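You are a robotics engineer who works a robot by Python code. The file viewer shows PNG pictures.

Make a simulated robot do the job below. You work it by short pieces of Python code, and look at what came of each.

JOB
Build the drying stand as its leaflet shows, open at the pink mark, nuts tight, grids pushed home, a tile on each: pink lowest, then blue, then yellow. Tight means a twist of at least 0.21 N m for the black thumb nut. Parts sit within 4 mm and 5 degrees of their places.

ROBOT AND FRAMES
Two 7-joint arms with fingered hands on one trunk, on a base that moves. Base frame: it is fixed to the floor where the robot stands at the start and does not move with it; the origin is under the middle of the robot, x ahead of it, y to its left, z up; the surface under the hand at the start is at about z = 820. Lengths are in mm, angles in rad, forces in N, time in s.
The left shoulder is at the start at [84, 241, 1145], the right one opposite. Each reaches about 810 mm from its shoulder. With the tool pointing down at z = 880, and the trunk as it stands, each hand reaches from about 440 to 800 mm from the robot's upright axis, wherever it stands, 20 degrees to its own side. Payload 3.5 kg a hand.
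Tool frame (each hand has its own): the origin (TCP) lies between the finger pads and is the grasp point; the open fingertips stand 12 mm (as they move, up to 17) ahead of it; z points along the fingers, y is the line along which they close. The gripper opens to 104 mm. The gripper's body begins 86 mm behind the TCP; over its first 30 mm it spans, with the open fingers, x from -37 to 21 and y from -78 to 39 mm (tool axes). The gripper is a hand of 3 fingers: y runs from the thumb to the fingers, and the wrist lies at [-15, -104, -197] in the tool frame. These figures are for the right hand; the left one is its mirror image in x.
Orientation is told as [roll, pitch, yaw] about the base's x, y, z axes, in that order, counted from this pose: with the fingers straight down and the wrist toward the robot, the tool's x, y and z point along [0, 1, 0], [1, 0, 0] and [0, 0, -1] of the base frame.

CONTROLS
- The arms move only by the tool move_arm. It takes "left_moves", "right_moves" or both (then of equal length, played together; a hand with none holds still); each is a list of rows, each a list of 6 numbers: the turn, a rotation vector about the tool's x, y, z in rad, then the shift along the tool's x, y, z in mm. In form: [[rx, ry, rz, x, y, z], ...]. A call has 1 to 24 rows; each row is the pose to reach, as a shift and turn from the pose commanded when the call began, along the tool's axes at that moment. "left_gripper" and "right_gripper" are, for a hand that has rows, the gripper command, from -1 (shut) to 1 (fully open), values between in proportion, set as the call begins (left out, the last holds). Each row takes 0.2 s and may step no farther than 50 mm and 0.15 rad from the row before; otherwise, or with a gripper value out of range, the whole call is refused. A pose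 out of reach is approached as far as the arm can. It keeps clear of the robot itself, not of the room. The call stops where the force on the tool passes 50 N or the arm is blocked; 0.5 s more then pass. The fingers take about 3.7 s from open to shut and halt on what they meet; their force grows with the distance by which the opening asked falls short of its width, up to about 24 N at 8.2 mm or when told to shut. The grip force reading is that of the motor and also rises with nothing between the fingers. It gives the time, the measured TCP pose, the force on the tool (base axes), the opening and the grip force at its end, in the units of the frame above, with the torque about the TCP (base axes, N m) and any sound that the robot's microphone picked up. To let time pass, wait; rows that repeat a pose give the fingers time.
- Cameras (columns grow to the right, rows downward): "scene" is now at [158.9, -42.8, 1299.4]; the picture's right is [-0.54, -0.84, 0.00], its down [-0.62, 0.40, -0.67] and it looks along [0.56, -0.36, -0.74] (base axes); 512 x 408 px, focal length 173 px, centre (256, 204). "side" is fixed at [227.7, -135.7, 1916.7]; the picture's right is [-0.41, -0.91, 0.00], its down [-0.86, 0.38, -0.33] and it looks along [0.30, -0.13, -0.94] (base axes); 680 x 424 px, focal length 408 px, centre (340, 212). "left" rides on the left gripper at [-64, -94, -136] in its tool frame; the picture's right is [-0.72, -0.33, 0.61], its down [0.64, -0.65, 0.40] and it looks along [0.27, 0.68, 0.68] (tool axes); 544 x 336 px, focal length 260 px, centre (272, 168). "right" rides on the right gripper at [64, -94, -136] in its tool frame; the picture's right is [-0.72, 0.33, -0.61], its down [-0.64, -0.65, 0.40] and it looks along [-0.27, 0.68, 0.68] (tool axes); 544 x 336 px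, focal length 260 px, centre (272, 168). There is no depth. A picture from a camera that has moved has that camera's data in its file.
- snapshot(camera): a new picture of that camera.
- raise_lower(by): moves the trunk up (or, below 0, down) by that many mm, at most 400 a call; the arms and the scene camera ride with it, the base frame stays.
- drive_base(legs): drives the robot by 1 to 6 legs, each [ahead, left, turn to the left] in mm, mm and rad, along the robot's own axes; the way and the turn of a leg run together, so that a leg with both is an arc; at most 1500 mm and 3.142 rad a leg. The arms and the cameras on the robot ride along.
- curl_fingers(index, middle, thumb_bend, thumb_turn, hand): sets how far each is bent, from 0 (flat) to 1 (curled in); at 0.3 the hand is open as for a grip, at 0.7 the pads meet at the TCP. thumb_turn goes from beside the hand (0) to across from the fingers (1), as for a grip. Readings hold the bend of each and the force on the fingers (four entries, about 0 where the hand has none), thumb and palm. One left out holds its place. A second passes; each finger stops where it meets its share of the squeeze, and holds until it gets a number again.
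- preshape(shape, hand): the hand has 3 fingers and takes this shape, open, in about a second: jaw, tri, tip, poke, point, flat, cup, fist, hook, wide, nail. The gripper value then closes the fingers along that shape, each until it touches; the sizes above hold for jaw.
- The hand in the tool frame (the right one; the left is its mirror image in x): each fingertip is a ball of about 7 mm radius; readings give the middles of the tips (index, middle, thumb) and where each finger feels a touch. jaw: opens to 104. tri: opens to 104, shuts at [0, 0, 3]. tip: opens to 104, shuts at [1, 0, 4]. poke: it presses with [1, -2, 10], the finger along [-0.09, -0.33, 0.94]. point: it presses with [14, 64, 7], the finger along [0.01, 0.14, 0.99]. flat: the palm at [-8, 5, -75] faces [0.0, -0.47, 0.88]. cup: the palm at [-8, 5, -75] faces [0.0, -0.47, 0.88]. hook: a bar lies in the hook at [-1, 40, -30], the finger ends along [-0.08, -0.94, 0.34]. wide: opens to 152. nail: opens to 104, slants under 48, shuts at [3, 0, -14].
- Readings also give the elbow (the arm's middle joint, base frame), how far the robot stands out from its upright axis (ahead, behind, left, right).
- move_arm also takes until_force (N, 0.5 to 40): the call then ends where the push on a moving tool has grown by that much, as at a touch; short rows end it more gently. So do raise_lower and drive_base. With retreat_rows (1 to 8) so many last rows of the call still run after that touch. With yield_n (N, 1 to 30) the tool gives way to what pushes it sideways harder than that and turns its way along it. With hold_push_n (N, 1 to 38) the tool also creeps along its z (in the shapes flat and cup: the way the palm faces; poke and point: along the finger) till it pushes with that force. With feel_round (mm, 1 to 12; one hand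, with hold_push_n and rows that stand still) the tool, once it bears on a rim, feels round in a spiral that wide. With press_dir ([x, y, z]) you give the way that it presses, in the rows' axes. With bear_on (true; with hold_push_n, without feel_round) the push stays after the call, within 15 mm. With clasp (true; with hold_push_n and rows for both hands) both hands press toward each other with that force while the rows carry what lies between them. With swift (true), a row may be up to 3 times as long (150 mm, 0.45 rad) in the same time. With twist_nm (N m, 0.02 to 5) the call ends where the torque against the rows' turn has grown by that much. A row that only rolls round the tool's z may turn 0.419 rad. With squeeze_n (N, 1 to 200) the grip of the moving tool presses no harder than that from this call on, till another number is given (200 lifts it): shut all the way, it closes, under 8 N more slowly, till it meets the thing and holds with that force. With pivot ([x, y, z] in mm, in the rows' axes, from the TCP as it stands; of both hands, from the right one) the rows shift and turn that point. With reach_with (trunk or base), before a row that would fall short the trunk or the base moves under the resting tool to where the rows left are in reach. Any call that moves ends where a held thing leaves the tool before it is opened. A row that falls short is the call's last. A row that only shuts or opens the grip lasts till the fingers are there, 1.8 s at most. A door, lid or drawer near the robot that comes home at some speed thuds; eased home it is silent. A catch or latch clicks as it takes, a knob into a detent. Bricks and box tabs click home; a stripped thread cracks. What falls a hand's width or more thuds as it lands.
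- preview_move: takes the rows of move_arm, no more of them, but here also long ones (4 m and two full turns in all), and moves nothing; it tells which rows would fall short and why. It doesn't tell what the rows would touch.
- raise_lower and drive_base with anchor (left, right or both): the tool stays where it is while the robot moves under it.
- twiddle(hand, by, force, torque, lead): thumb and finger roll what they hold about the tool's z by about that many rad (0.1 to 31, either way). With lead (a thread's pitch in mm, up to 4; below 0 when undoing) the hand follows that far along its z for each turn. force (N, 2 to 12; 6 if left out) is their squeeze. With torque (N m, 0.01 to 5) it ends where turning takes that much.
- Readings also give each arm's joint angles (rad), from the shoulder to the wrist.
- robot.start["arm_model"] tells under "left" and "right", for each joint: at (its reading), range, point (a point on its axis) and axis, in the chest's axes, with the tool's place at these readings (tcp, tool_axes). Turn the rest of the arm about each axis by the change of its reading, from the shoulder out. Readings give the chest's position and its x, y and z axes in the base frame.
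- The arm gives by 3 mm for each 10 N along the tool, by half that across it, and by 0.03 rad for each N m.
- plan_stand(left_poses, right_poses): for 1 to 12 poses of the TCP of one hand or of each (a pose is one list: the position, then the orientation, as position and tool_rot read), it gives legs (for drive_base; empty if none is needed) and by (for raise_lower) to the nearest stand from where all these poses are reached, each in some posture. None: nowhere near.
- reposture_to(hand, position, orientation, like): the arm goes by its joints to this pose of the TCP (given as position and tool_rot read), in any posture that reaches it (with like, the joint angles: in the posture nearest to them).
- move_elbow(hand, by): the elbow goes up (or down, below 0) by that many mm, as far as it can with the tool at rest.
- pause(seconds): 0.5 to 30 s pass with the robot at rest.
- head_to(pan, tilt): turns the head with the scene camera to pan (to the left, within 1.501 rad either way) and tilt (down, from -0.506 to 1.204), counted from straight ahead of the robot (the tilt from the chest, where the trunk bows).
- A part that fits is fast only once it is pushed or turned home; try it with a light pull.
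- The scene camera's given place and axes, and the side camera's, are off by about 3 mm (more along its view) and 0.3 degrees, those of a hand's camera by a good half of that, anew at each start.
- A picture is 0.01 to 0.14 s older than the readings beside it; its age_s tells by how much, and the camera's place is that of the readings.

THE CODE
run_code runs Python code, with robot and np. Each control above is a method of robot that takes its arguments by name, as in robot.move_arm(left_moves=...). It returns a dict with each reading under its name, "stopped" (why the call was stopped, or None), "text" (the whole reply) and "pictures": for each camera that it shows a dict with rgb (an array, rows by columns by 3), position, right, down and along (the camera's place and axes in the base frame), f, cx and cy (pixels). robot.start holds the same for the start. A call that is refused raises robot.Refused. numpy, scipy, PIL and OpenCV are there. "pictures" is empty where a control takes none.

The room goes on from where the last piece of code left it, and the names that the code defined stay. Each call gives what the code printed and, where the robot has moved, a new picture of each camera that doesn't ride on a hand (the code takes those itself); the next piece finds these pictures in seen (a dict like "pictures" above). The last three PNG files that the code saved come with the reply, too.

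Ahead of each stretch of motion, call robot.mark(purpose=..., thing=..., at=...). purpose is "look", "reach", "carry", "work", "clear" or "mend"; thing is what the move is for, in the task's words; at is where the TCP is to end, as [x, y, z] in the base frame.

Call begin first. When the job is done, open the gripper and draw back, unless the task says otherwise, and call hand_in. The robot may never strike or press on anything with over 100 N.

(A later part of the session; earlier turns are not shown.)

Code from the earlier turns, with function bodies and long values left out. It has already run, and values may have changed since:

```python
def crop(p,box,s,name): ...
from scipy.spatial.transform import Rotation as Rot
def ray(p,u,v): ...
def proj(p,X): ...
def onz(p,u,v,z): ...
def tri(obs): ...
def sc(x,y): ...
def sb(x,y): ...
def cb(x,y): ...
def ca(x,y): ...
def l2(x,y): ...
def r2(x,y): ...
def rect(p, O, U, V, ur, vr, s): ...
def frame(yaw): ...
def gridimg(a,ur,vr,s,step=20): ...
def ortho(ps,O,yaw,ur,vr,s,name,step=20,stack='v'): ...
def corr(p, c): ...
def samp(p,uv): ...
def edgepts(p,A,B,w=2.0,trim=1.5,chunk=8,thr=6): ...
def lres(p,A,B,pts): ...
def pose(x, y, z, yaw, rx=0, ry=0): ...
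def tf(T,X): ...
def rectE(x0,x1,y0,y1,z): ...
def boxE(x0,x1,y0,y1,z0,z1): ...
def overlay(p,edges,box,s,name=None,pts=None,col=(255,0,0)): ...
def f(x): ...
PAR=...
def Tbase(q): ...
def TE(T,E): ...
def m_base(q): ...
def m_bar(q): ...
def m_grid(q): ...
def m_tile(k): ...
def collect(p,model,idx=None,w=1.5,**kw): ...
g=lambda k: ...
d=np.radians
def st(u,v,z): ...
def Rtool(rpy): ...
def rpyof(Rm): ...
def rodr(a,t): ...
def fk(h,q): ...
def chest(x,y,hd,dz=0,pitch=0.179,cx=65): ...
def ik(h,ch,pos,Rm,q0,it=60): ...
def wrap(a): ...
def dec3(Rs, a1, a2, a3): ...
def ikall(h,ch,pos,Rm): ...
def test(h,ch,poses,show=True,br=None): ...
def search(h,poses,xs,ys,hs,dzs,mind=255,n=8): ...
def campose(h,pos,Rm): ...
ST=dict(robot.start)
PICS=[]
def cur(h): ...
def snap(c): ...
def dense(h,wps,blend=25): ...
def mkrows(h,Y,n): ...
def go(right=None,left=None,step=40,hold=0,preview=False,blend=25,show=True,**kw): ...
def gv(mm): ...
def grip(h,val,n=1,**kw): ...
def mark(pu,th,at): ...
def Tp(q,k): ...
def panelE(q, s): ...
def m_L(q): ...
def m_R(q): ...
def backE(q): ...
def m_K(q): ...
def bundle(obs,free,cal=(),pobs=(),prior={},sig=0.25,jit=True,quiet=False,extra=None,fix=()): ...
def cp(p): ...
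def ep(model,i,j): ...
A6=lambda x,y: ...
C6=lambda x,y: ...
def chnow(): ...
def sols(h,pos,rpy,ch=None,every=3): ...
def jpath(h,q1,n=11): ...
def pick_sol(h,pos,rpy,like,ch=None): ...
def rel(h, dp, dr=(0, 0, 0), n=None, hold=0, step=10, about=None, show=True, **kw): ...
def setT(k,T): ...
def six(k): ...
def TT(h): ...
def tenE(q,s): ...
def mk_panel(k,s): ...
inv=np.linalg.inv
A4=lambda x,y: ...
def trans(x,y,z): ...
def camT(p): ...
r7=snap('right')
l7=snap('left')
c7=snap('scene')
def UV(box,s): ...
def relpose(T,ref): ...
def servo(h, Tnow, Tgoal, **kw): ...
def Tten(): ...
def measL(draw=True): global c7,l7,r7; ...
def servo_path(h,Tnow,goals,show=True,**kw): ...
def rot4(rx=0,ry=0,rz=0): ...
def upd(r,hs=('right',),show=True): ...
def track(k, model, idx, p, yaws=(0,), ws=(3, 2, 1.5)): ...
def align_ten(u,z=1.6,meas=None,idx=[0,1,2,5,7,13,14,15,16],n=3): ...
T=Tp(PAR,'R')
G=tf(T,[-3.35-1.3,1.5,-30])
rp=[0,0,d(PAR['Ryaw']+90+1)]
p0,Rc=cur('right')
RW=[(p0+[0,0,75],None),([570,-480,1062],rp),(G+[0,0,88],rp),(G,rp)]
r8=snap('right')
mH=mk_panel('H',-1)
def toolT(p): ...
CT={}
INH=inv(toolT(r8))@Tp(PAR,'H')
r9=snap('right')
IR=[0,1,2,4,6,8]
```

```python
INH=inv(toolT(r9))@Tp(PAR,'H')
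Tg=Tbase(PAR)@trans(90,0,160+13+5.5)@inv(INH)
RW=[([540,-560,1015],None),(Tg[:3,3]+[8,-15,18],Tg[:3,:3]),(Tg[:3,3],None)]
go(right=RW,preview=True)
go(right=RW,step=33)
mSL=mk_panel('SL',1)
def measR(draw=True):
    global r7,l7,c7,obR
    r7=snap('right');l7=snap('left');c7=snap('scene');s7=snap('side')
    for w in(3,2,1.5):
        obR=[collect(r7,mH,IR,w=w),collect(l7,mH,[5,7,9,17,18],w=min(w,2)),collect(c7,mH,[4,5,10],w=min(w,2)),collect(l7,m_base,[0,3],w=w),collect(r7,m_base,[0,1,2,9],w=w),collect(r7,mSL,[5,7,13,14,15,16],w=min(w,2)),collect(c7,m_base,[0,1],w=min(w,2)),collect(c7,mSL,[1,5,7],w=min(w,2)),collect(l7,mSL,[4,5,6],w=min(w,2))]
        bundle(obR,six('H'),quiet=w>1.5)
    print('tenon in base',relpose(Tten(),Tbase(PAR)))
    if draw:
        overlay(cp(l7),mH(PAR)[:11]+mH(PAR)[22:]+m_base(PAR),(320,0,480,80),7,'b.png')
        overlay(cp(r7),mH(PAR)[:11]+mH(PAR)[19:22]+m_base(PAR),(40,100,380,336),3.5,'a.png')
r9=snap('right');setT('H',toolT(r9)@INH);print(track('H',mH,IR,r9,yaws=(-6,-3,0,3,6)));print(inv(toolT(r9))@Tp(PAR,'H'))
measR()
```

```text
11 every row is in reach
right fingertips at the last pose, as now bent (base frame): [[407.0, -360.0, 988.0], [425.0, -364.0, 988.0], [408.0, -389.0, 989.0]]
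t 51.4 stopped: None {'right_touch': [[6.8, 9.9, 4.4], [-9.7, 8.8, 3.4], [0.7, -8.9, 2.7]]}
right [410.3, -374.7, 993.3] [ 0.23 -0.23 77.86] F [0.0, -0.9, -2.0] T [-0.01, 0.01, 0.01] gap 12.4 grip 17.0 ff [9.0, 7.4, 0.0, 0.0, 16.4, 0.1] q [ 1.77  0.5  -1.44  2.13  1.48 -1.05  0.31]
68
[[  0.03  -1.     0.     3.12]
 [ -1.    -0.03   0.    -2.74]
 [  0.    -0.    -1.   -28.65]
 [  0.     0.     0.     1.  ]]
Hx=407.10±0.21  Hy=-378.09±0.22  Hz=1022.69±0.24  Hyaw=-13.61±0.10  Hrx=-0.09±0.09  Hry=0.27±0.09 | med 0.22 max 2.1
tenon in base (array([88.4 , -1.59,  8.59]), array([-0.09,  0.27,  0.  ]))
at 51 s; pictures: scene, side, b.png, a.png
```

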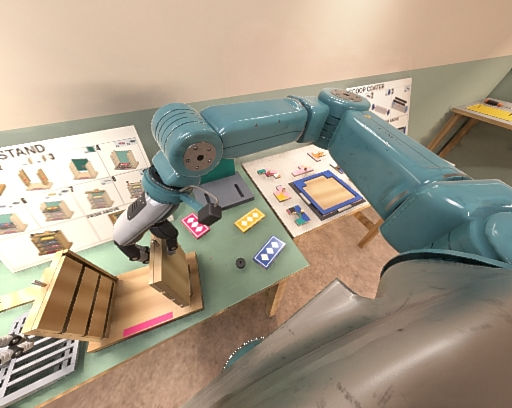

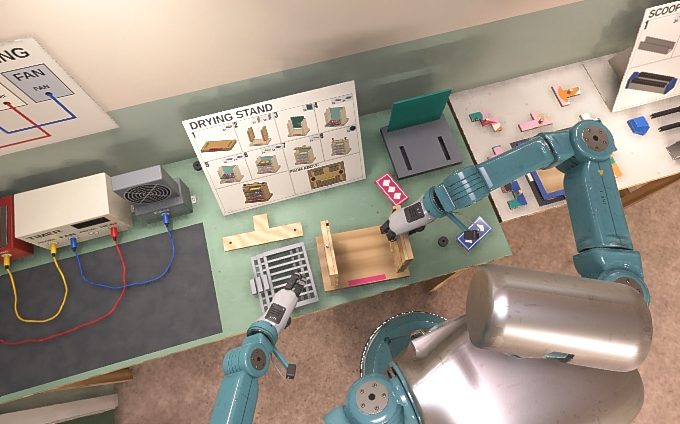

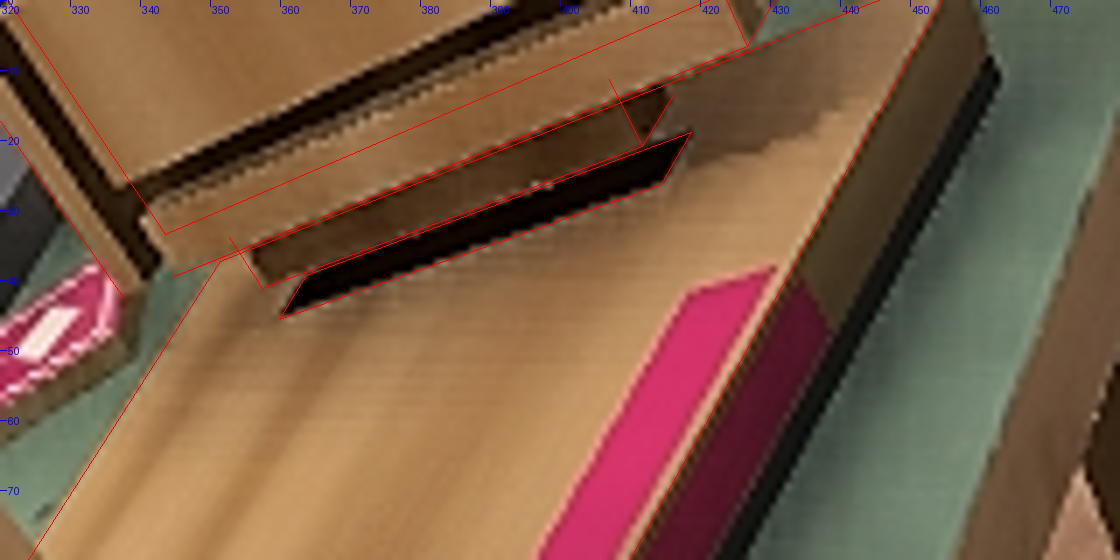

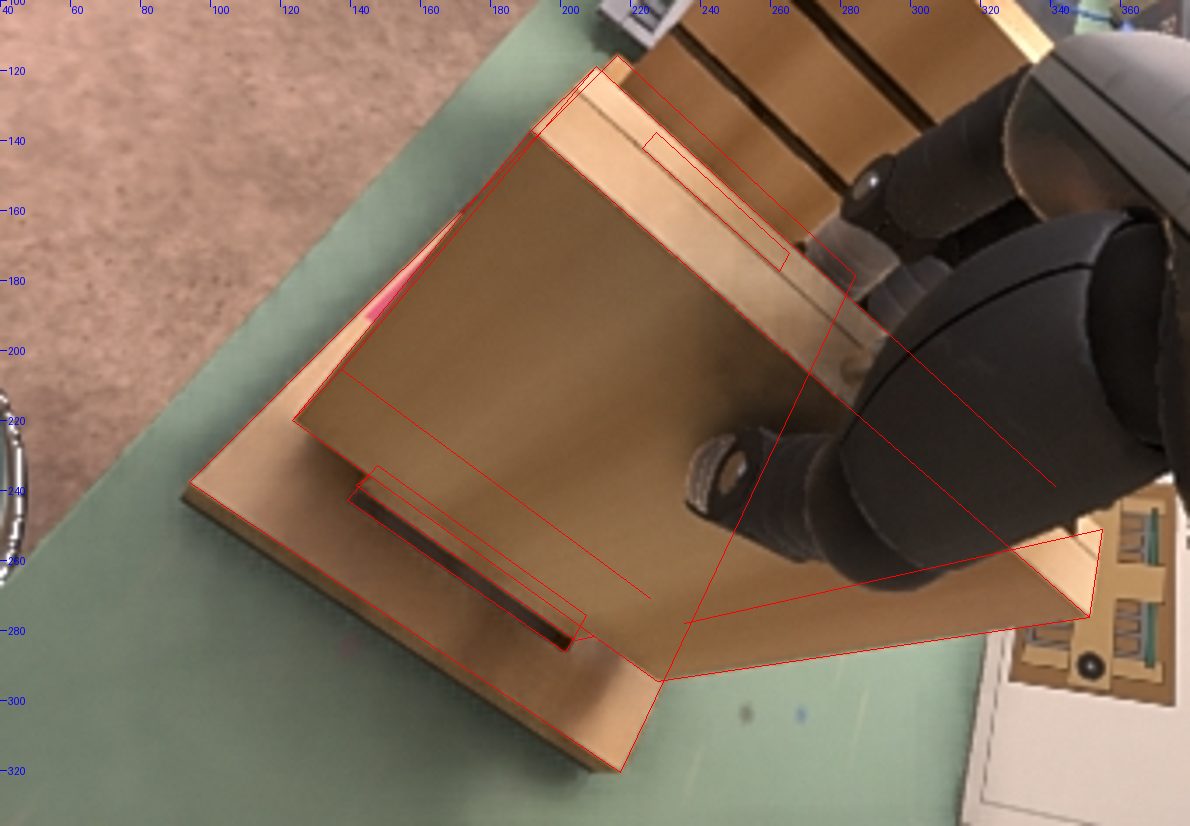

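```python
goal=Tbase(PAR)@trans(90,-0.1,3)
servo('right',Tten(),goal,n=2);setT('H',goal@trans(0,0,PAR['ph']+13));measR(False)
p_,r_=relpose(Tten(),Tbase(PAR))
if abs(r_[2])<1.2 and abs(p_[0]-90)<1.5:
    mark('work','right side panel',np.array(ST['right_position'])-[0,0,15])
    z0=ST['right_position'][2]-p_[2]
    servo_path('right',Tten(),[Tbase(PAR)@trans(90,-0.1,z) for z in(2.3,1,-1.5,-4,-7,-10,-12,-14,-15.5)],until_force=5)
    z=ST['right_position'][2]-z0;setT('H',Tbase(PAR)@trans(90,0,z+PAR['ph']+13));print(track('H',mH,IR,snap('right'),yaws=(-3,0,3)));measR()
```

```text
t 52.2 stopped: None {'right_touch': [[7.8, 10.2, 3.9], [-10.1, 9.2, 3.9], [0.7, -9.6, 2.6]]}
right [412.7, -377.2, 988.3] [ 0.23 -0.23 77.86] F [0.0, 0.1, -2.4] T [-0.05, 0.01, 0.01] gap 12.4 grip 16.4 ff [9.0, 7.4, 0.0, 0.0, 16.6, 0.1] q [ 1.76  0.51 -1.45  2.13  1.47 -1.05  0.3 ]
Hx=408.94±0.21  Hy=-379.74±0.23  Hz=1016.76±0.23  Hyaw=-13.61±0.10  Hrx=-0.01±0.08  Hry=0.13±0.09 | med 0.2 max 2.9
tenon in base (array([89.98,  0.83,  2.65]), array([-0.01,  0.13, -0.01]))
t 54.8 stopped: stopped in row 9 (right hand): the force on the tool changed by as much as was asked; the commanded pose now lies on the row's line, as far along as the tool got {'right_touch': [[6.8, 9.0, 3.7], [-10.1, 8.7, 4.0], [1.1, -9.6, 2.6]]}
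right [411.6, -376.4, 971.6] [-0.17  0.11 77.98] F [0.3, -0.1, -1.6] T [0.0, 0.02, 0.04] gap 11.8 grip 17.2 ff [8.8, 7.0, 0.0, 0.0, 16.2, 0.0] q [ 1.73  0.51 -1.47  2.14  1.42 -1.04  0.31]
74
Hx=407.75±0.20  Hy=-379.23±0.22  Hz=1002.10±0.23  Hyaw=-14.07±0.10  Hrx=-0.07±0.08  Hry=0.03±0.09 | med 0.23 max 2.1
tenon in base (array([ 90.07,  -0.62, -12.01]), array([-0.07,  0.03, -0.47]))
at 55 s; pictures: scene, side, b.png, a.png
```

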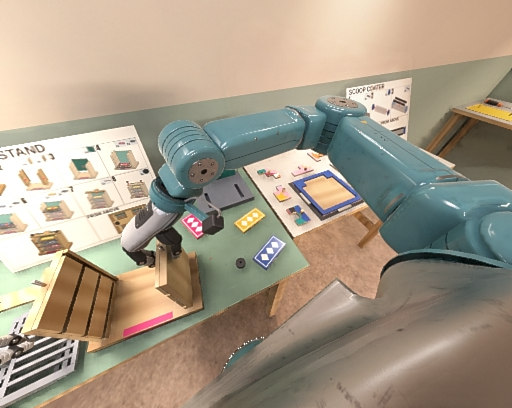

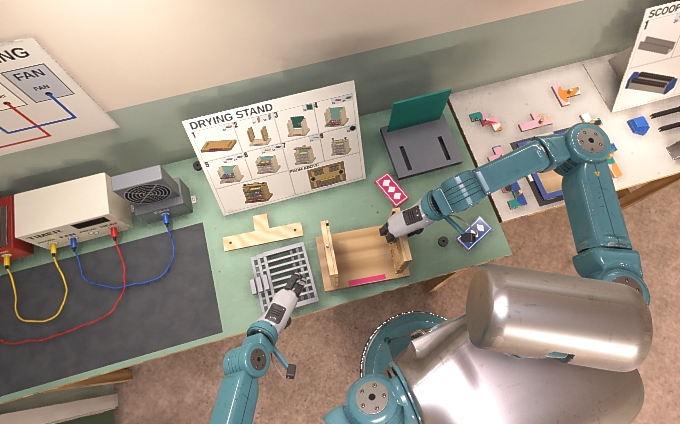

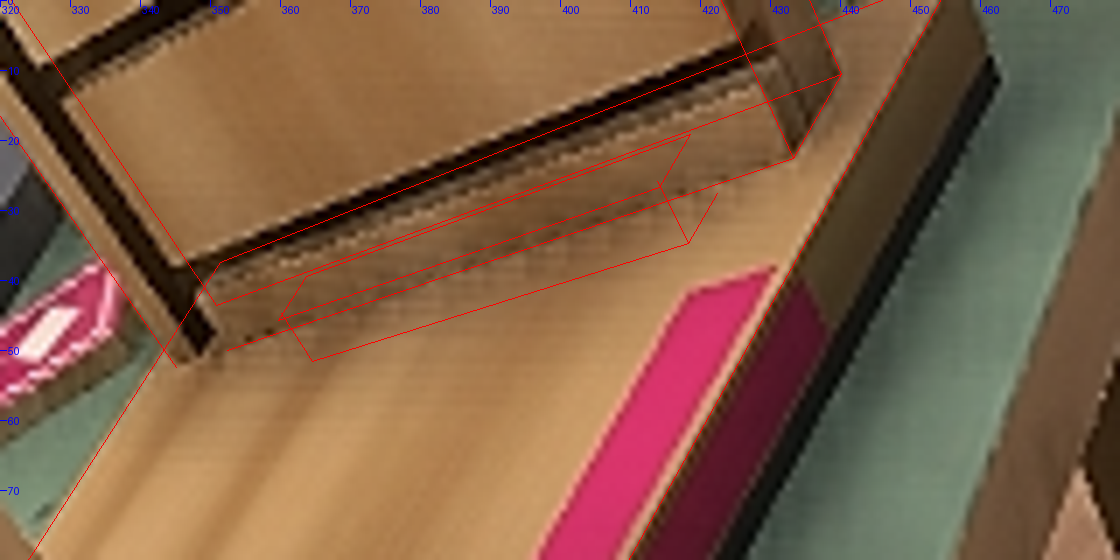

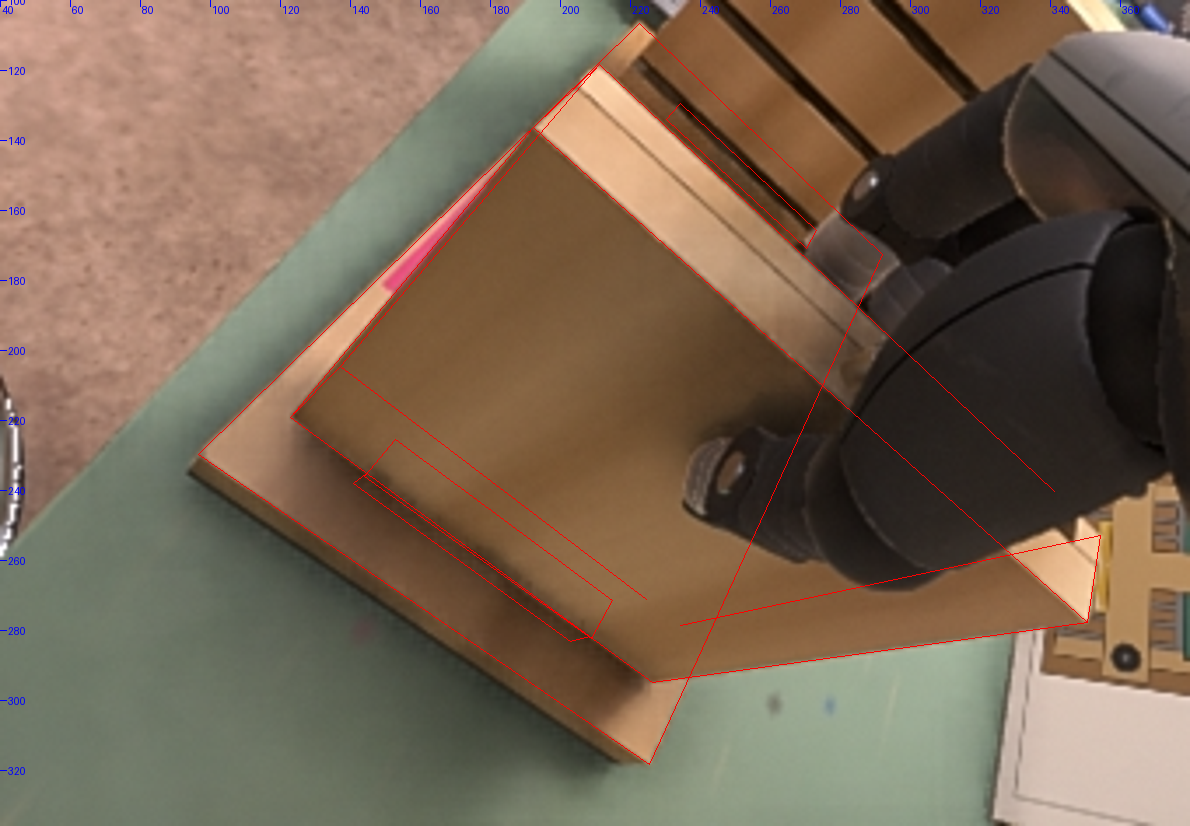

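```python
p0,Rc=cur('right')
upd(robot.move_arm(right_moves=[[0,0,float(-d(0.4))]+[float(x) for x in Rc.T@[0,0,z]] for z in(-3,-6,-6,-2)]))
mark('clear','right side panel',p0+[0,0,80])
grip('right',gv(42))
measR(False);setT('SR',Tp(PAR,'H'));mSR=mk_panel('SR',-1)
T=Tp(PAR,'K');G=tf(T,[-2,0,-30]);rp=[0,0,d(PAR['Kyaw']+1.3)]
p0,Rc=cur('right')
RW=[(p0+[0,0,85],None),([600,-520,1050],[0,0,d(25)]),(G+[0,0,75],rp),(G,rp)]
go(right=RW,preview=True,blend=20)
Hh=tf(Tbase(PAR),[0,54,160+8+130])
go(right=RW+[(G+[0,0,40],None),([600,-450,1140],None),(Hh,[0,0,d(-12.3)]),(Hh-[0,0,168],None)],preview=True,blend=5)
for dz in(0,100,200): test('right',chest(31,-397,0,dz),[list(Hh)+[0,0,d(-12.3)],list(Hh-[0,0,168])+[0,0,d(-12.3)],[574,-455,830,0,0,d(-78)],[574,-455,830,0,0,d(102)]])
```

```text
t 55.9 stopped: None {'right_touch': [[7.7, 9.2, 4.7], [-10.2, 8.6, 4.3], [1.5, -10.0, 3.3]]}
right [411.6, -376.2, 971.2] [-0.23  0.   77.98] F [0.0, -0.4, 1.9] T [-0.06, 0.03, 0.01] gap 11.9 grip 17.3 ff [9.2, 7.5, 0.1, 0.1, 17.2, 0.1] q [ 1.73  0.51 -1.47  2.14  1.42 -1.04  0.31]
t 57.8 stopped: None {'left_mean force': [-0.15, -0.14, -0.01], 'right_mean force': [-0.15, 0.0, -0.14]}
right [411.6, -376.6, 971.5] [-0.17  0.   77.98] F [-0.6, -0.8, 0.5] T [-0.03, 0.02, -0.01] gap 41.5 grip 0.0 ff [0.0, 0.1, 0.0, 0.1, 0.0, 0.1] q [ 1.73  0.51 -1.47  2.14  1.42 -1.04  0.31]
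Hx=407.83±0.20  Hy=-379.33±0.22  Hz=1002.10±0.23  Hyaw=-14.15±0.10  Hrx=-0.08±0.08  Hry=0.05±0.09 | med 0.23 max 2.2
tenon in base (array([ 90.08,  -0.57, -12.01]), array([-0.08,  0.05, -0.55]))
18 every row is in reach
right fingertips at the last pose, as now bent (base frame): [[762.0, -601.0, 946.0], [760.0, -618.0, 946.0], [705.0, -600.0, 948.0]]
24 every row is in reach
right fingertips at the last pose, as now bent (base frame): [[510.0, -304.0, 965.0], [506.0, -320.0, 965.0], [453.0, -297.0, 966.0]]
[ 482 -304 1139] [  0   0 -12] D=470 | q6<0 psi 104..148 best 128 mg 0.29 q[ 1.6 -1.7  1.7] | q6>0 psi 104..148 best 128 mg 0.29 q[-1.6  1.7 -1.4]
[ 482 -304  971] [  0   0 -12] D=430 | q6<0 psi 88..148 best 112 mg 0.28 q[ 1.2 -1.7  2. ] | q6>0 psi 88..148 best 112 mg 0.28 q[-2.   1.7 -1.1]
[ 574 -455  830] [  0   0 -78] D=520 | q6<0 psi 88..148 best 120 mg 0.30 q[ 1.5 -1.7  2.6] | q6>0 psi 88..148 best 120 mg 0.30 q[-1.7  1.7 -0.5]
[ 574 -455  830] [  0   0 102] D=515 | q6<0 psi 4..132 best 88 mg 0.80 q[ 2.  -1.1 -1.2] | q6>0 psi 4..144 best 88 mg 0.80 q[-1.2  1.1  2. ]
[ 482 -304 1139] [  0   0 -12] D=439 | q6<0 psi 96..148 best 120 mg 0.29 q[ 1.4 -1.7  1.9] | q6>0 psi 96..148 best 120 mg 0.29 q[-1.8  1.7 -1.2]
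[ 482 -304  971] [  0   0 -12] D=436 | q6<0 psi 20..148 best 100 mg 0.28 q[ 0.9 -1.7  2. ] | q6>0 psi 20..148 best 100 mg 0.28 q[-2.3  1.7 -1.1]
[ 574 -455  830] [  0   0 -78] D=552 | q6<0 psi 8..148 best 92 mg 0.27 q[ 0.9 -1.7  2.5] | q6>0 psi 8..148 best 92 mg 0.27 q[-2.2  1.7 -0.7]
[ 574 -455  830] [  0   0 102] D=546 | q6<0 psi 4..128 best 88 mg 0.68 q[ 2.  -1.  -1.4] | q6>0 psi 4..144 best 88 mg 0.68 q[-1.1  1.   1.7]
[ 482 -304 1139] [  0   0 -12] D=429 | q6<0 psi 80..148 best 108 mg 0.28 q[ 1.1 -1.7  2. ] | q6>0 psi 80..148 best 108 mg 0.28 q[-2.1  1.7 -1.1]
[ 482 -304  971] [  0   0 -12] D=464 | q6<0 psi 4..140 best 80 mg 0.29 q[ 0.5 -1.7  1.8] | q6>0 psi 4..140 best 88 mg 0.28 q[-2.6  1.7 -1.2]
[ 574.  -455.   830.     0.     0.    -1.4] out of reach
[ 574.  -455.   830.     0.     0.     1.8] out of reach
at 58 s; pictures: scene, side
```

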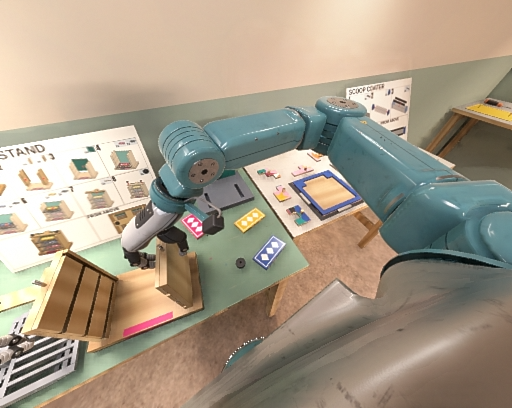

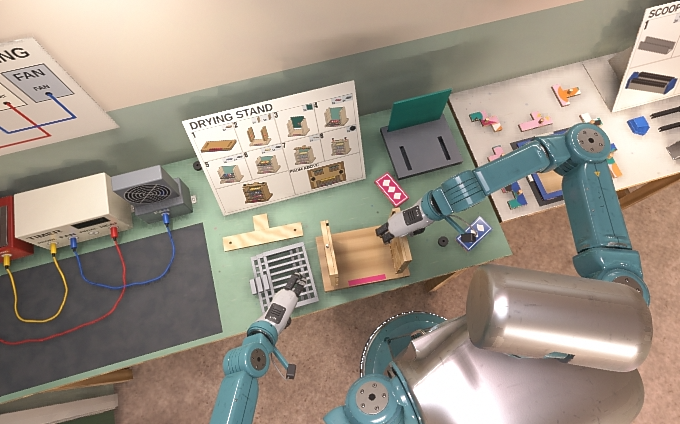

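```python
mark('reach','back panel',G)
go(right=RW,blend=20,step=33)
r10=snap('right');s10=snap('side');c10=snap('scene')
setT('H',Tp(PAR,'K'));mH=lambda q: TE(Tp(q,'H'),backE(q))
overlay(cp(r10),mH(PAR),(0,0,544,336),2.5,'a.png')
overlay(cp(s10),mSL(PAR)[:13]+mSR(PAR)[:13],(305,195,425,300),9,'b.png')
```

```text
t 62.5 stopped: None {}
right [733.7, -604.5, 950.7] [-0.34  0.06 -6.82] F [0.0, 0.0, 0.3] T [0.02, 0.0, -0.02] gap 41.6 grip 0.1 ff [0.0, 0.0, 0.0, 0.0, 0.0, 0.0] q [ 1.76  0.49 -1.58  1.17  1.08 -1.14  0.9 ]
at 63 s; pictures: scene, side, a.png, b.png
```

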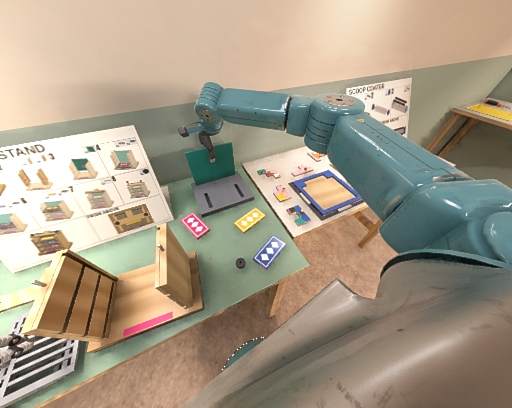

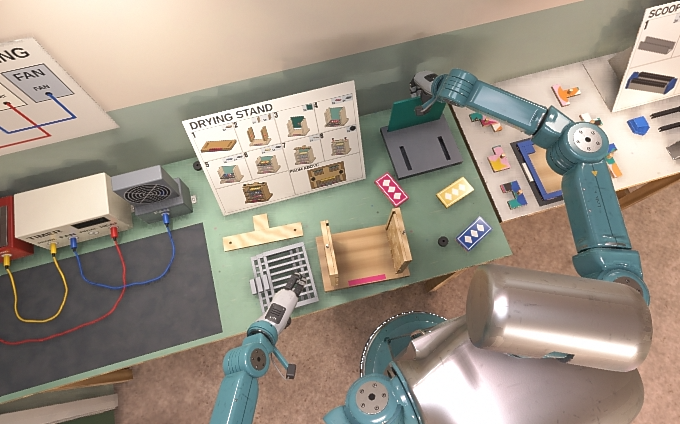

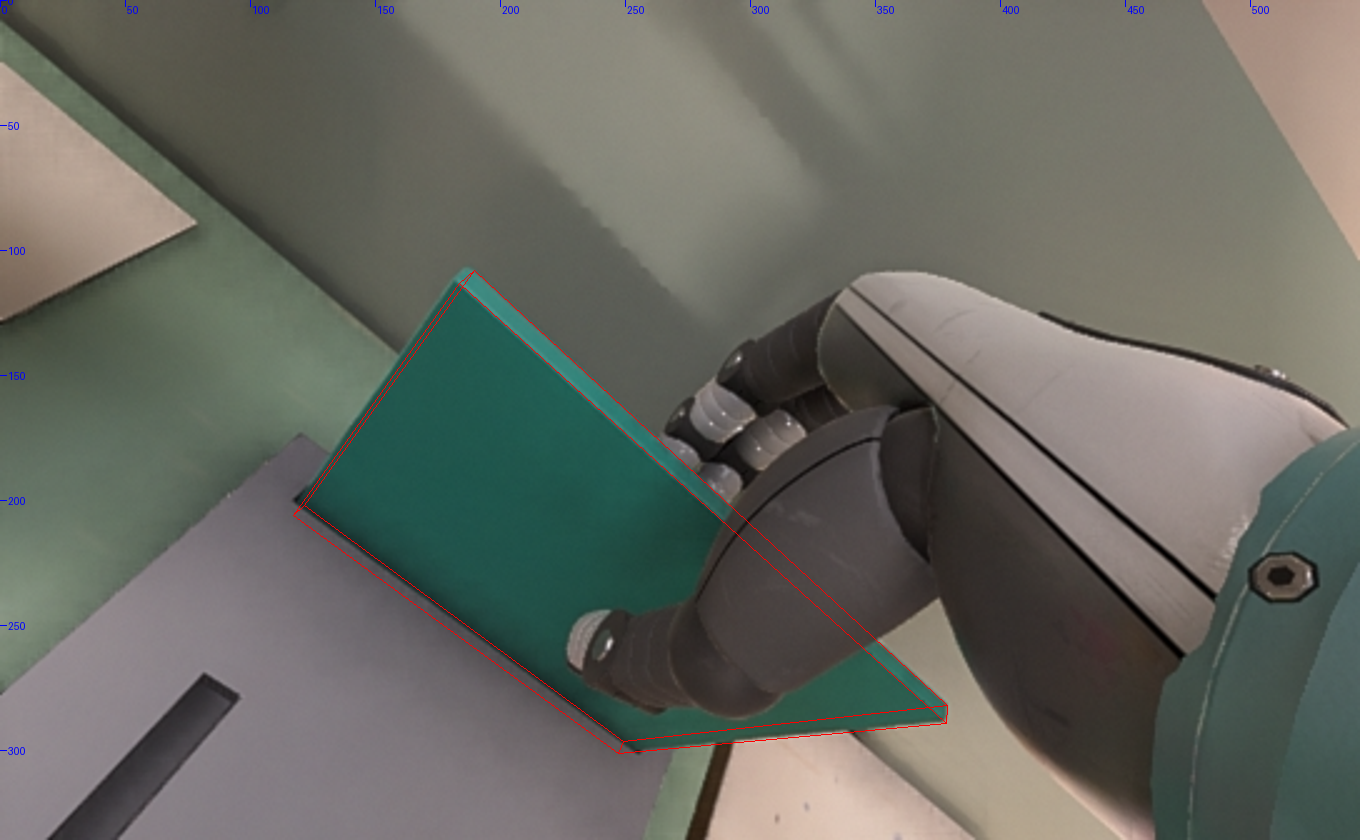

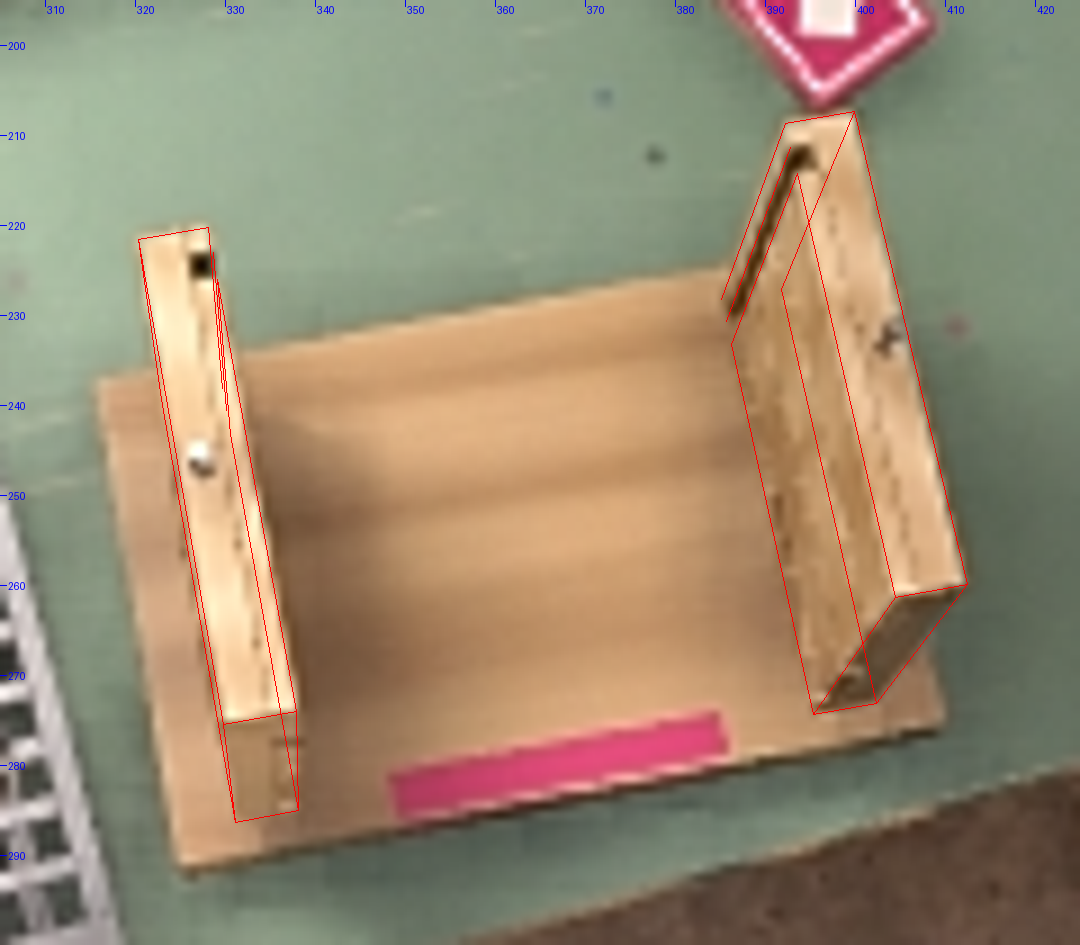

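```python
for w in(3,2,1.5): bundle([collect(r10,mH,[0,2,8,10],w=w),collect(r10,mH,[1,3],w=w,trim=1)],['Hx','Hy','Hz','Hyaw'],jit=False,quiet=w>1.5)
INH=inv(toolT(r10))@Tp(PAR,'H');print(INH)
grip('right',-1,squeeze_n=14)
mark('carry','back panel',Hh-[0,0,168])
rel('right',[0,0,32],step=6,until_force=10)
r11=snap('right');s11=snap('side');c11=snap('scene');setT('H',toolT(r11)@INH);IK=[0,2,4,8,10]
print(track('H',mH,IK,r11,yaws=(-4,-2,0,2,4)));print(inv(toolT(r11))@Tp(PAR,'H'))
overlay(cp(r11),mH(PAR),(90,90,400,336),4,'a.png')
```

```text
Hx=732.78±0.13  Hy=-605.75±0.09  Hz=983.19±0.16  Hyaw=-8.18±0.08 | med 0.26 max 2.3
[[ -1.    -0.02  -0.01  -2.99]
 [ -0.02   1.    -0.    -1.48]
 [  0.01  -0.    -1.   -32.23]
 [  0.     0.     0.     1.  ]]
t 64.9 stopped: None {'left_mean force': [0.05, 0.13, 0.03], 'right_mean force': [0.18, 0.13, 0.24], 'right_touch': [[7.2, -0.4, 3.4], [-10.6, -1.2, 4.7], [0.7, -7.4, 2.3]]}
right [733.7, -604.3, 950.2] [-0.34  0.06 -6.82] F [-0.2, -0.6, 0.1] T [-0.02, -0.01, 0.0] gap 2.1 grip 13.8 ff [7.1, 5.7, 0.0, 0.0, 12.6, 0.0] q [ 1.76  0.49 -1.58  1.17  1.08 -1.14  0.9 ]
t 66.7 stopped: None {'right_touch': [[7.1, 0.1, 2.8], [-9.9, -0.9, 4.1], [0.4, -7.0, 1.8]]}
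right [733.4, -604.1, 981.0] [-0.34  0.06 -6.82] F [0.0, -0.5, -1.5] T [0.01, -0.02, -0.01] gap 2.0 grip 14.3 ff [7.4, 5.3, 0.0, 0.1, 12.7, 0.0] q [ 1.8   0.49 -1.55  1.16  1.11 -1.19  0.87]
75
[[ -1.    -0.04  -0.04  -4.01]
 [ -0.04   1.    -0.    -4.01]
 [  0.04  -0.    -1.   -32.74]
 [  0.     0.     0.     1.  ]]
at 67 s; pictures: scene, side, a.png
```

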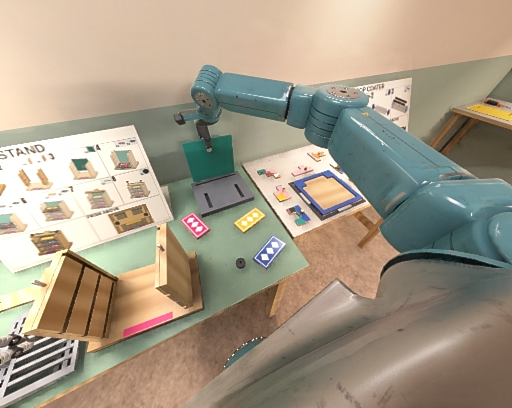

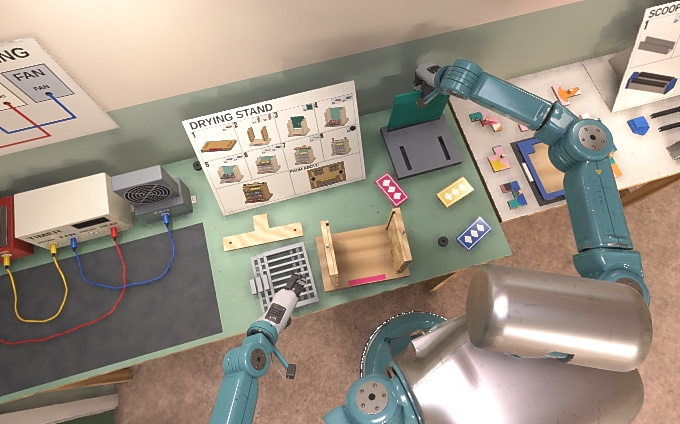

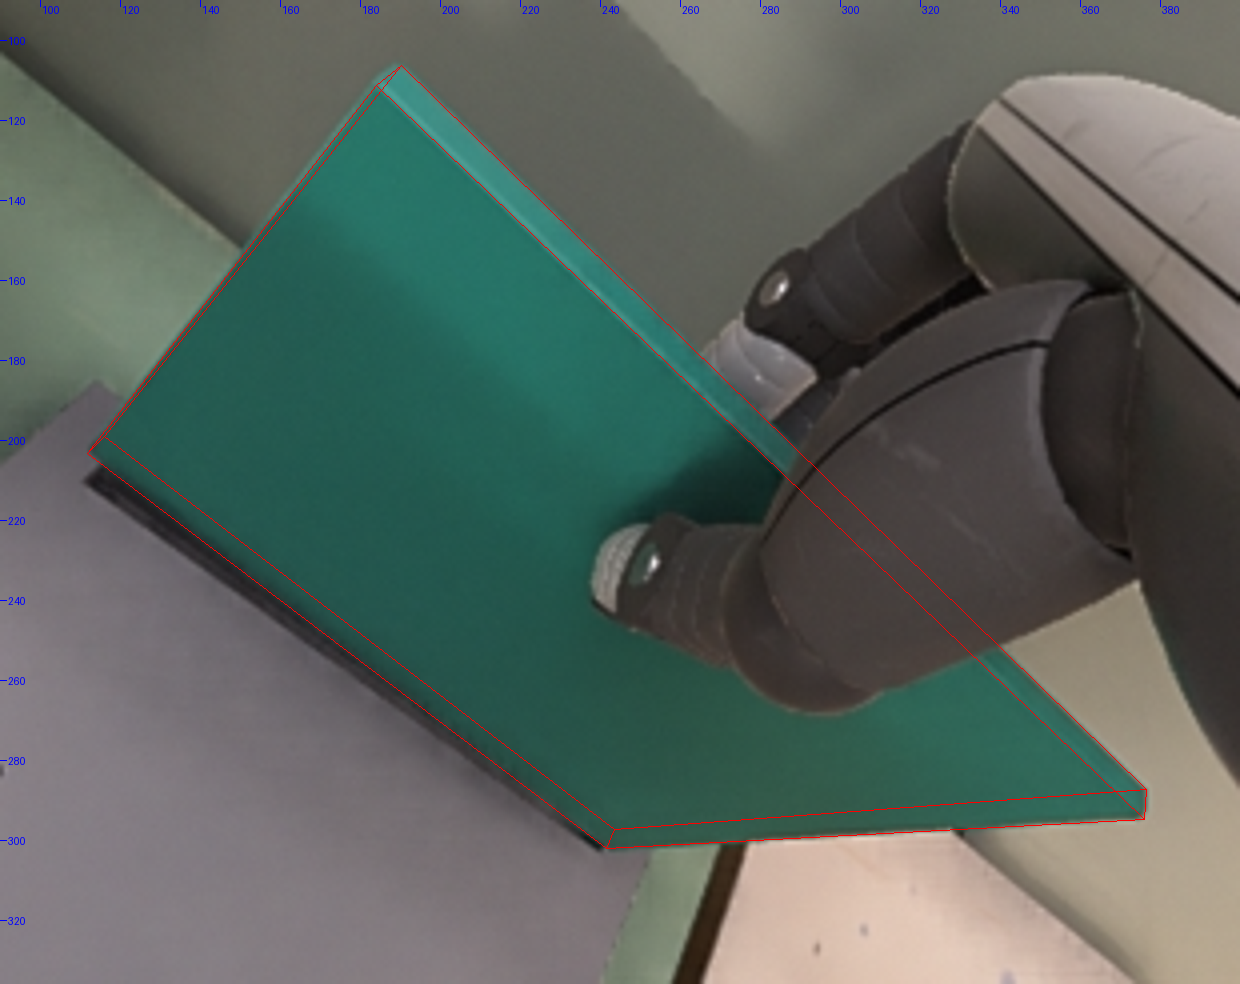

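```python
INH=inv(toolT(r11))@Tp(PAR,'H')
def Tgroove():
    vm=(PAR['bg0']+PAR['bg1'])/2
    a=tf(Tp(PAR,'SL'),[6,vm,0]);b=tf(Tp(PAR,'SR'),[-6,vm,0]);m=(a+b)/2;e=b-a
    return pose(*m,np.degrees(np.arctan2(e[1],e[0]))+90),np.linalg.norm(e)
Tgr,wd=Tgroove();print(wd)
Tg=Tgr@trans(0,0,160+10)@inv(INH)
RW=[([690,-590,1040],None),([570,-430,1150],Tg[:3,:3]),(Tg[:3,3]+[20,-15,15],None),(Tg[:3,3],None)]
go(right=RW,preview=True)
go(right=RW,step=30)
r12=snap('right');s12=snap('side');c12=snap('scene');l12=snap('left');setT('H',toolT(r12)@INH)
print(track('H',mH,IK,r12,yaws=(-4,-2,0,2,4)));print(inv(toolT(r12))@Tp(PAR,'H'));print(ST['right_elbow'],ST['chest position'])
overlay(cp(r12),mH(PAR)+mSL(PAR)[:4]+mSR(PAR)[:4],(30,90,400,336),3.5,'a.png')
overlay(cp(l12),mH(PAR),(0,0,544,336),2,'b.png')
```

```text
168.44867412854268
14 every row is in reach
right fingertips at the last pose, as now bent (base frame): [[492.0, -296.0, 1139.0], [489.0, -313.0, 1138.0], [475.0, -299.0, 1139.0]]
t 70.6 stopped: None {'right_touch': [[6.7, 1.2, 4.4], [-9.3, -0.7, 3.8], [1.1, -5.4, 2.8]]}
right [485.9, -302.1, 1142.6] [ -2.01   0.29 -11.4 ] F [0.0, -0.2, -1.4] T [-0.03, -0.04, 0.02] gap 0.9 grip 13.3 ff [7.4, 5.1, 0.0, 0.0, 12.5, 0.0] q [ 2.37 -0.14 -1.56  1.4   1.56 -1.72  1.68]
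101
[[ -0.99  -0.13  -0.01  -2.78]
 [ -0.13   0.99   0.03  -2.19]
 [  0.01   0.03  -1.   -32.46]
 [  0.     0.     0.     1.  ]]
[355.1, -564.7, 1316.5] [95.8, -396.4, 1149.5]
at 71 s; pictures: scene, side, a.png, b.png
```

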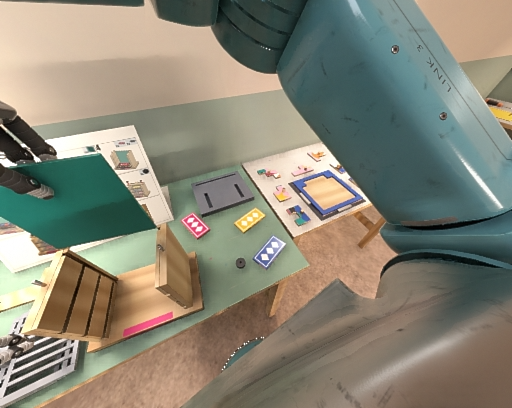

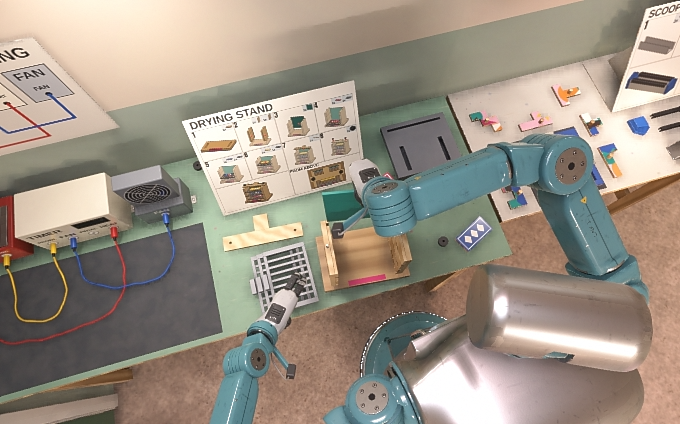

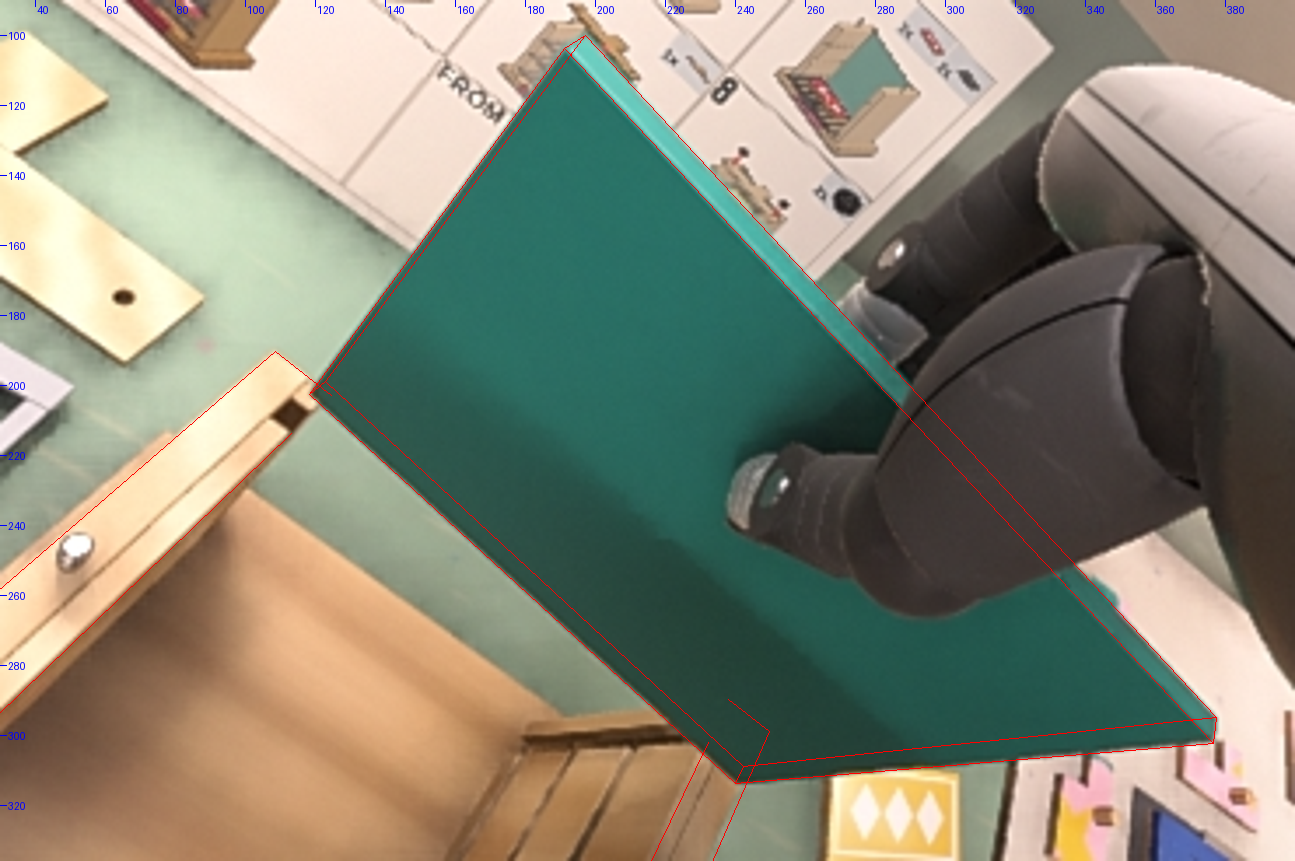

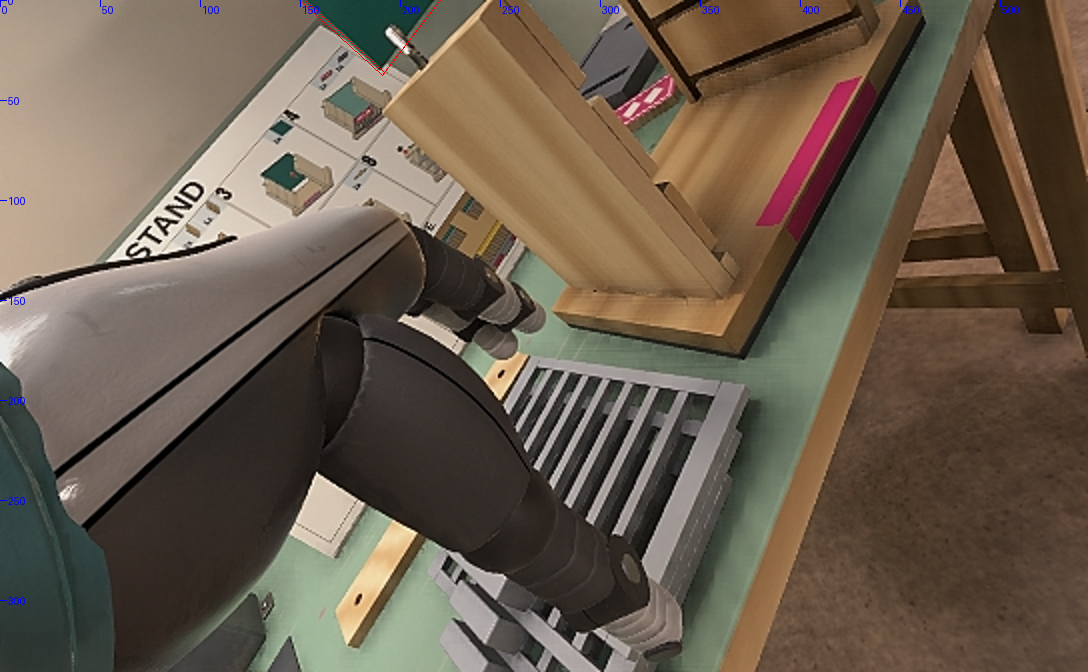

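```python
def Tbot(): return Tp(PAR,'H')@trans(0,0,-PAR['kh'])
def measK(extra=[],draw=True):
    global r12,s12,c12,l12,obK
    r12=snap('right');s12=snap('side');c12=snap('scene');l12=snap('left')
    for w in(3,2,1.5):
        v=min(w,2)
        obK=[collect(r12,mH,[2,4,8,10],w=w),collect(l12,mH,[4,9],w=w),collect(c12,mH,[2,4,11],w=v),collect(s12,mH,[2,4,8],w=v),
         collect(r12,mSL,[0,1,3],w=v),collect(r12,mSR,[0,7],w=v),collect(r12,m_base,[2],w=v),collect(r12,m_bar,[0,1,2,5],w=w),
         collect(l12,mSL,[0,4,5,6],w=v),collect(l12,m_base,[0,3],w=v),collect(c12,mSL,[0,3,7,5],w=v),collect(c12,mSR,[1,3,6,4],w=v),collect(c12,m_base,[0,1],w=v),collect(s12,mSL,[0,1,2,3],w=v)]
        bundle(obK,six('H')+extra,quiet=w>1.5)
    Tgr=Tgroove()[0]
    print('bottom in groove frame',relpose(Tbot(),Tgr),'corners',[tf(inv(Tgr)@Tbot(),[s_*PAR['kw']/2,0,0]) for s_ in(-1,1)])
    if draw:
        E=mH(PAR)+mSL(PAR)[:4]+mSR(PAR)[:4]
        overlay(cp(r12),E,(60,150,300,336),5,'a.png')
measK(['kw','kh','kt'])
```

```text
Hx=484.32±0.28  Hy=-303.51±0.24  Hz=1175.91±0.41  Hyaw=-19.07±0.11  Hrx=-1.82±0.15  Hry=-1.59±0.10  kw=166.21±0.45  kh=158.44±0.49  kt=5.13±0.65 | med 0.21 max 2.2
bottom in groove frame (array([ 1.89, -2.82, 15.57]), array([-1.9 , -1.5 , -5.67])) corners [array([-80.78,   5.36,  13.26]), array([ 84.56, -10.99,  17.87])]
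at 71 s; pictures: a.png
```

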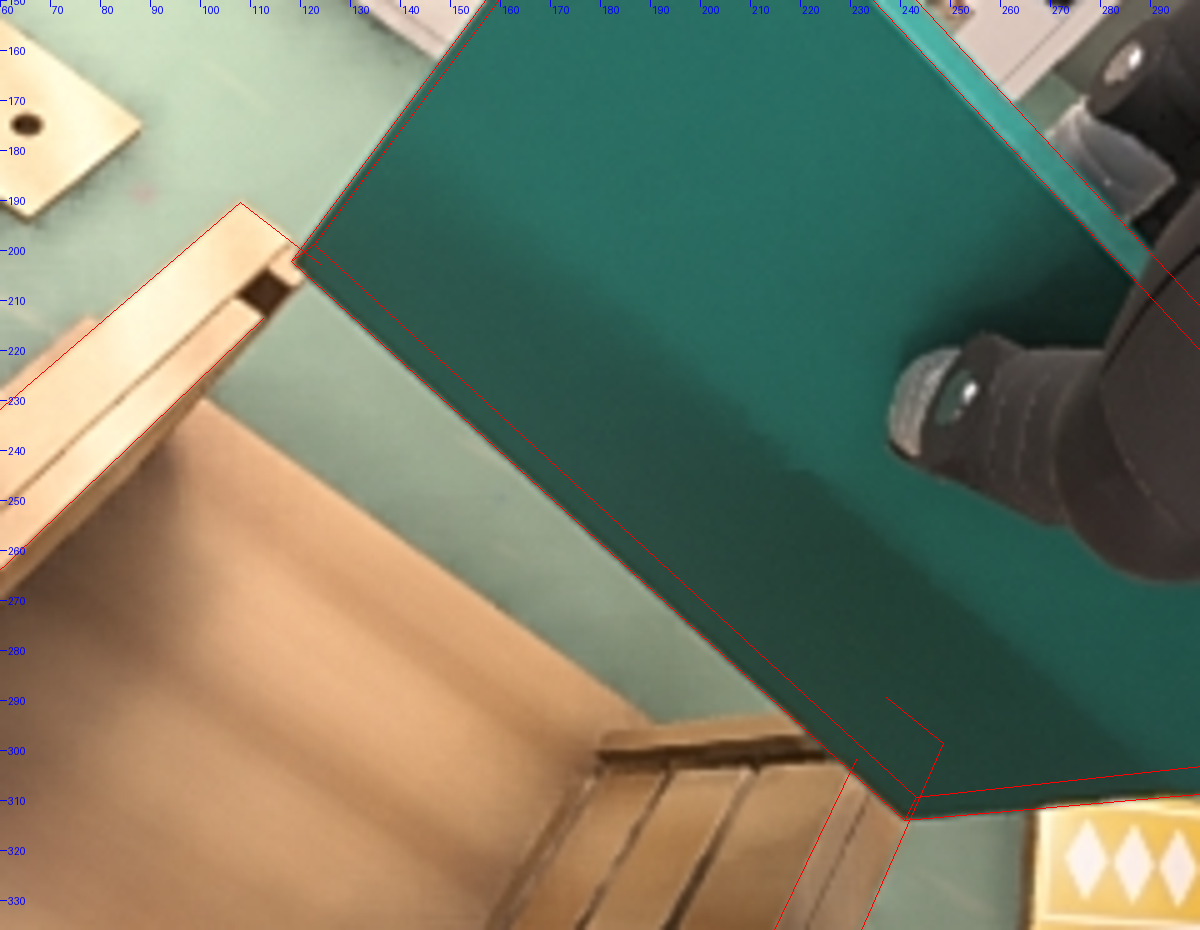

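```python
def stepK(goals,yaws=(-4,-2,0,2,4),**kw):
    Tgr=Tgroove()[0];INH=inv(TT('right'))@Tp(PAR,'H')
    servo_path('right',Tbot(),[Tgr@g for g in goals],**kw)
    setT('H',TT('right')@INH);print('score',track('H',mH,IK,snap('right'),yaws=yaws));measK()
def lerpT(A,B_,s_):
    M=inv(A)@B_;T=np.eye(4);T[:3,:3]=Rot.from_rotvec(Rot.from_matrix(M[:3,:3]).as_rotvec()*s_).as_matrix();T[:3,3]=M[:3,3]*s_;return A@T
g0=inv(Tgroove()[0])@Tbot();g1=trans(0,0,4)@rot4(ry=-1)
stepK([lerpT(g0,g1,s_) for s_ in(.25,.6,.85,1)])
```

```text
t 71.9 stopped: None {'right_touch': [[5.6, 0.8, 4.6], [-8.0, -1.5, 3.2], [1.3, -5.3, 3.1]]}
right [484.6, -300.4, 1129.7] [-1.66 -1.6  -5.56] F [0.3, 0.5, -2.0] T [0.01, -0.01, 0.02] gap 0.7 grip 14.2 ff [7.4, 5.6, 0.0, 0.1, 12.8, 0.0] q [ 2.35 -0.1  -1.57  1.51  1.5  -1.66  1.67]
score 98
Hx=482.05±0.25  Hy=-302.95±0.18  Hz=1163.96±0.17  Hyaw=-12.88±0.11  Hrx=-0.13±0.08  Hry=-0.38±0.09 | med 0.18 max 3.0
bottom in groove frame (array([-0.93, -0.04,  3.47]), array([-0.12, -0.38,  0.52])) corners [array([-84.03,  -0.78,   2.92]), array([82.17,  0.71,  4.03])]
at 72 s; pictures: scene, side, a.png
```

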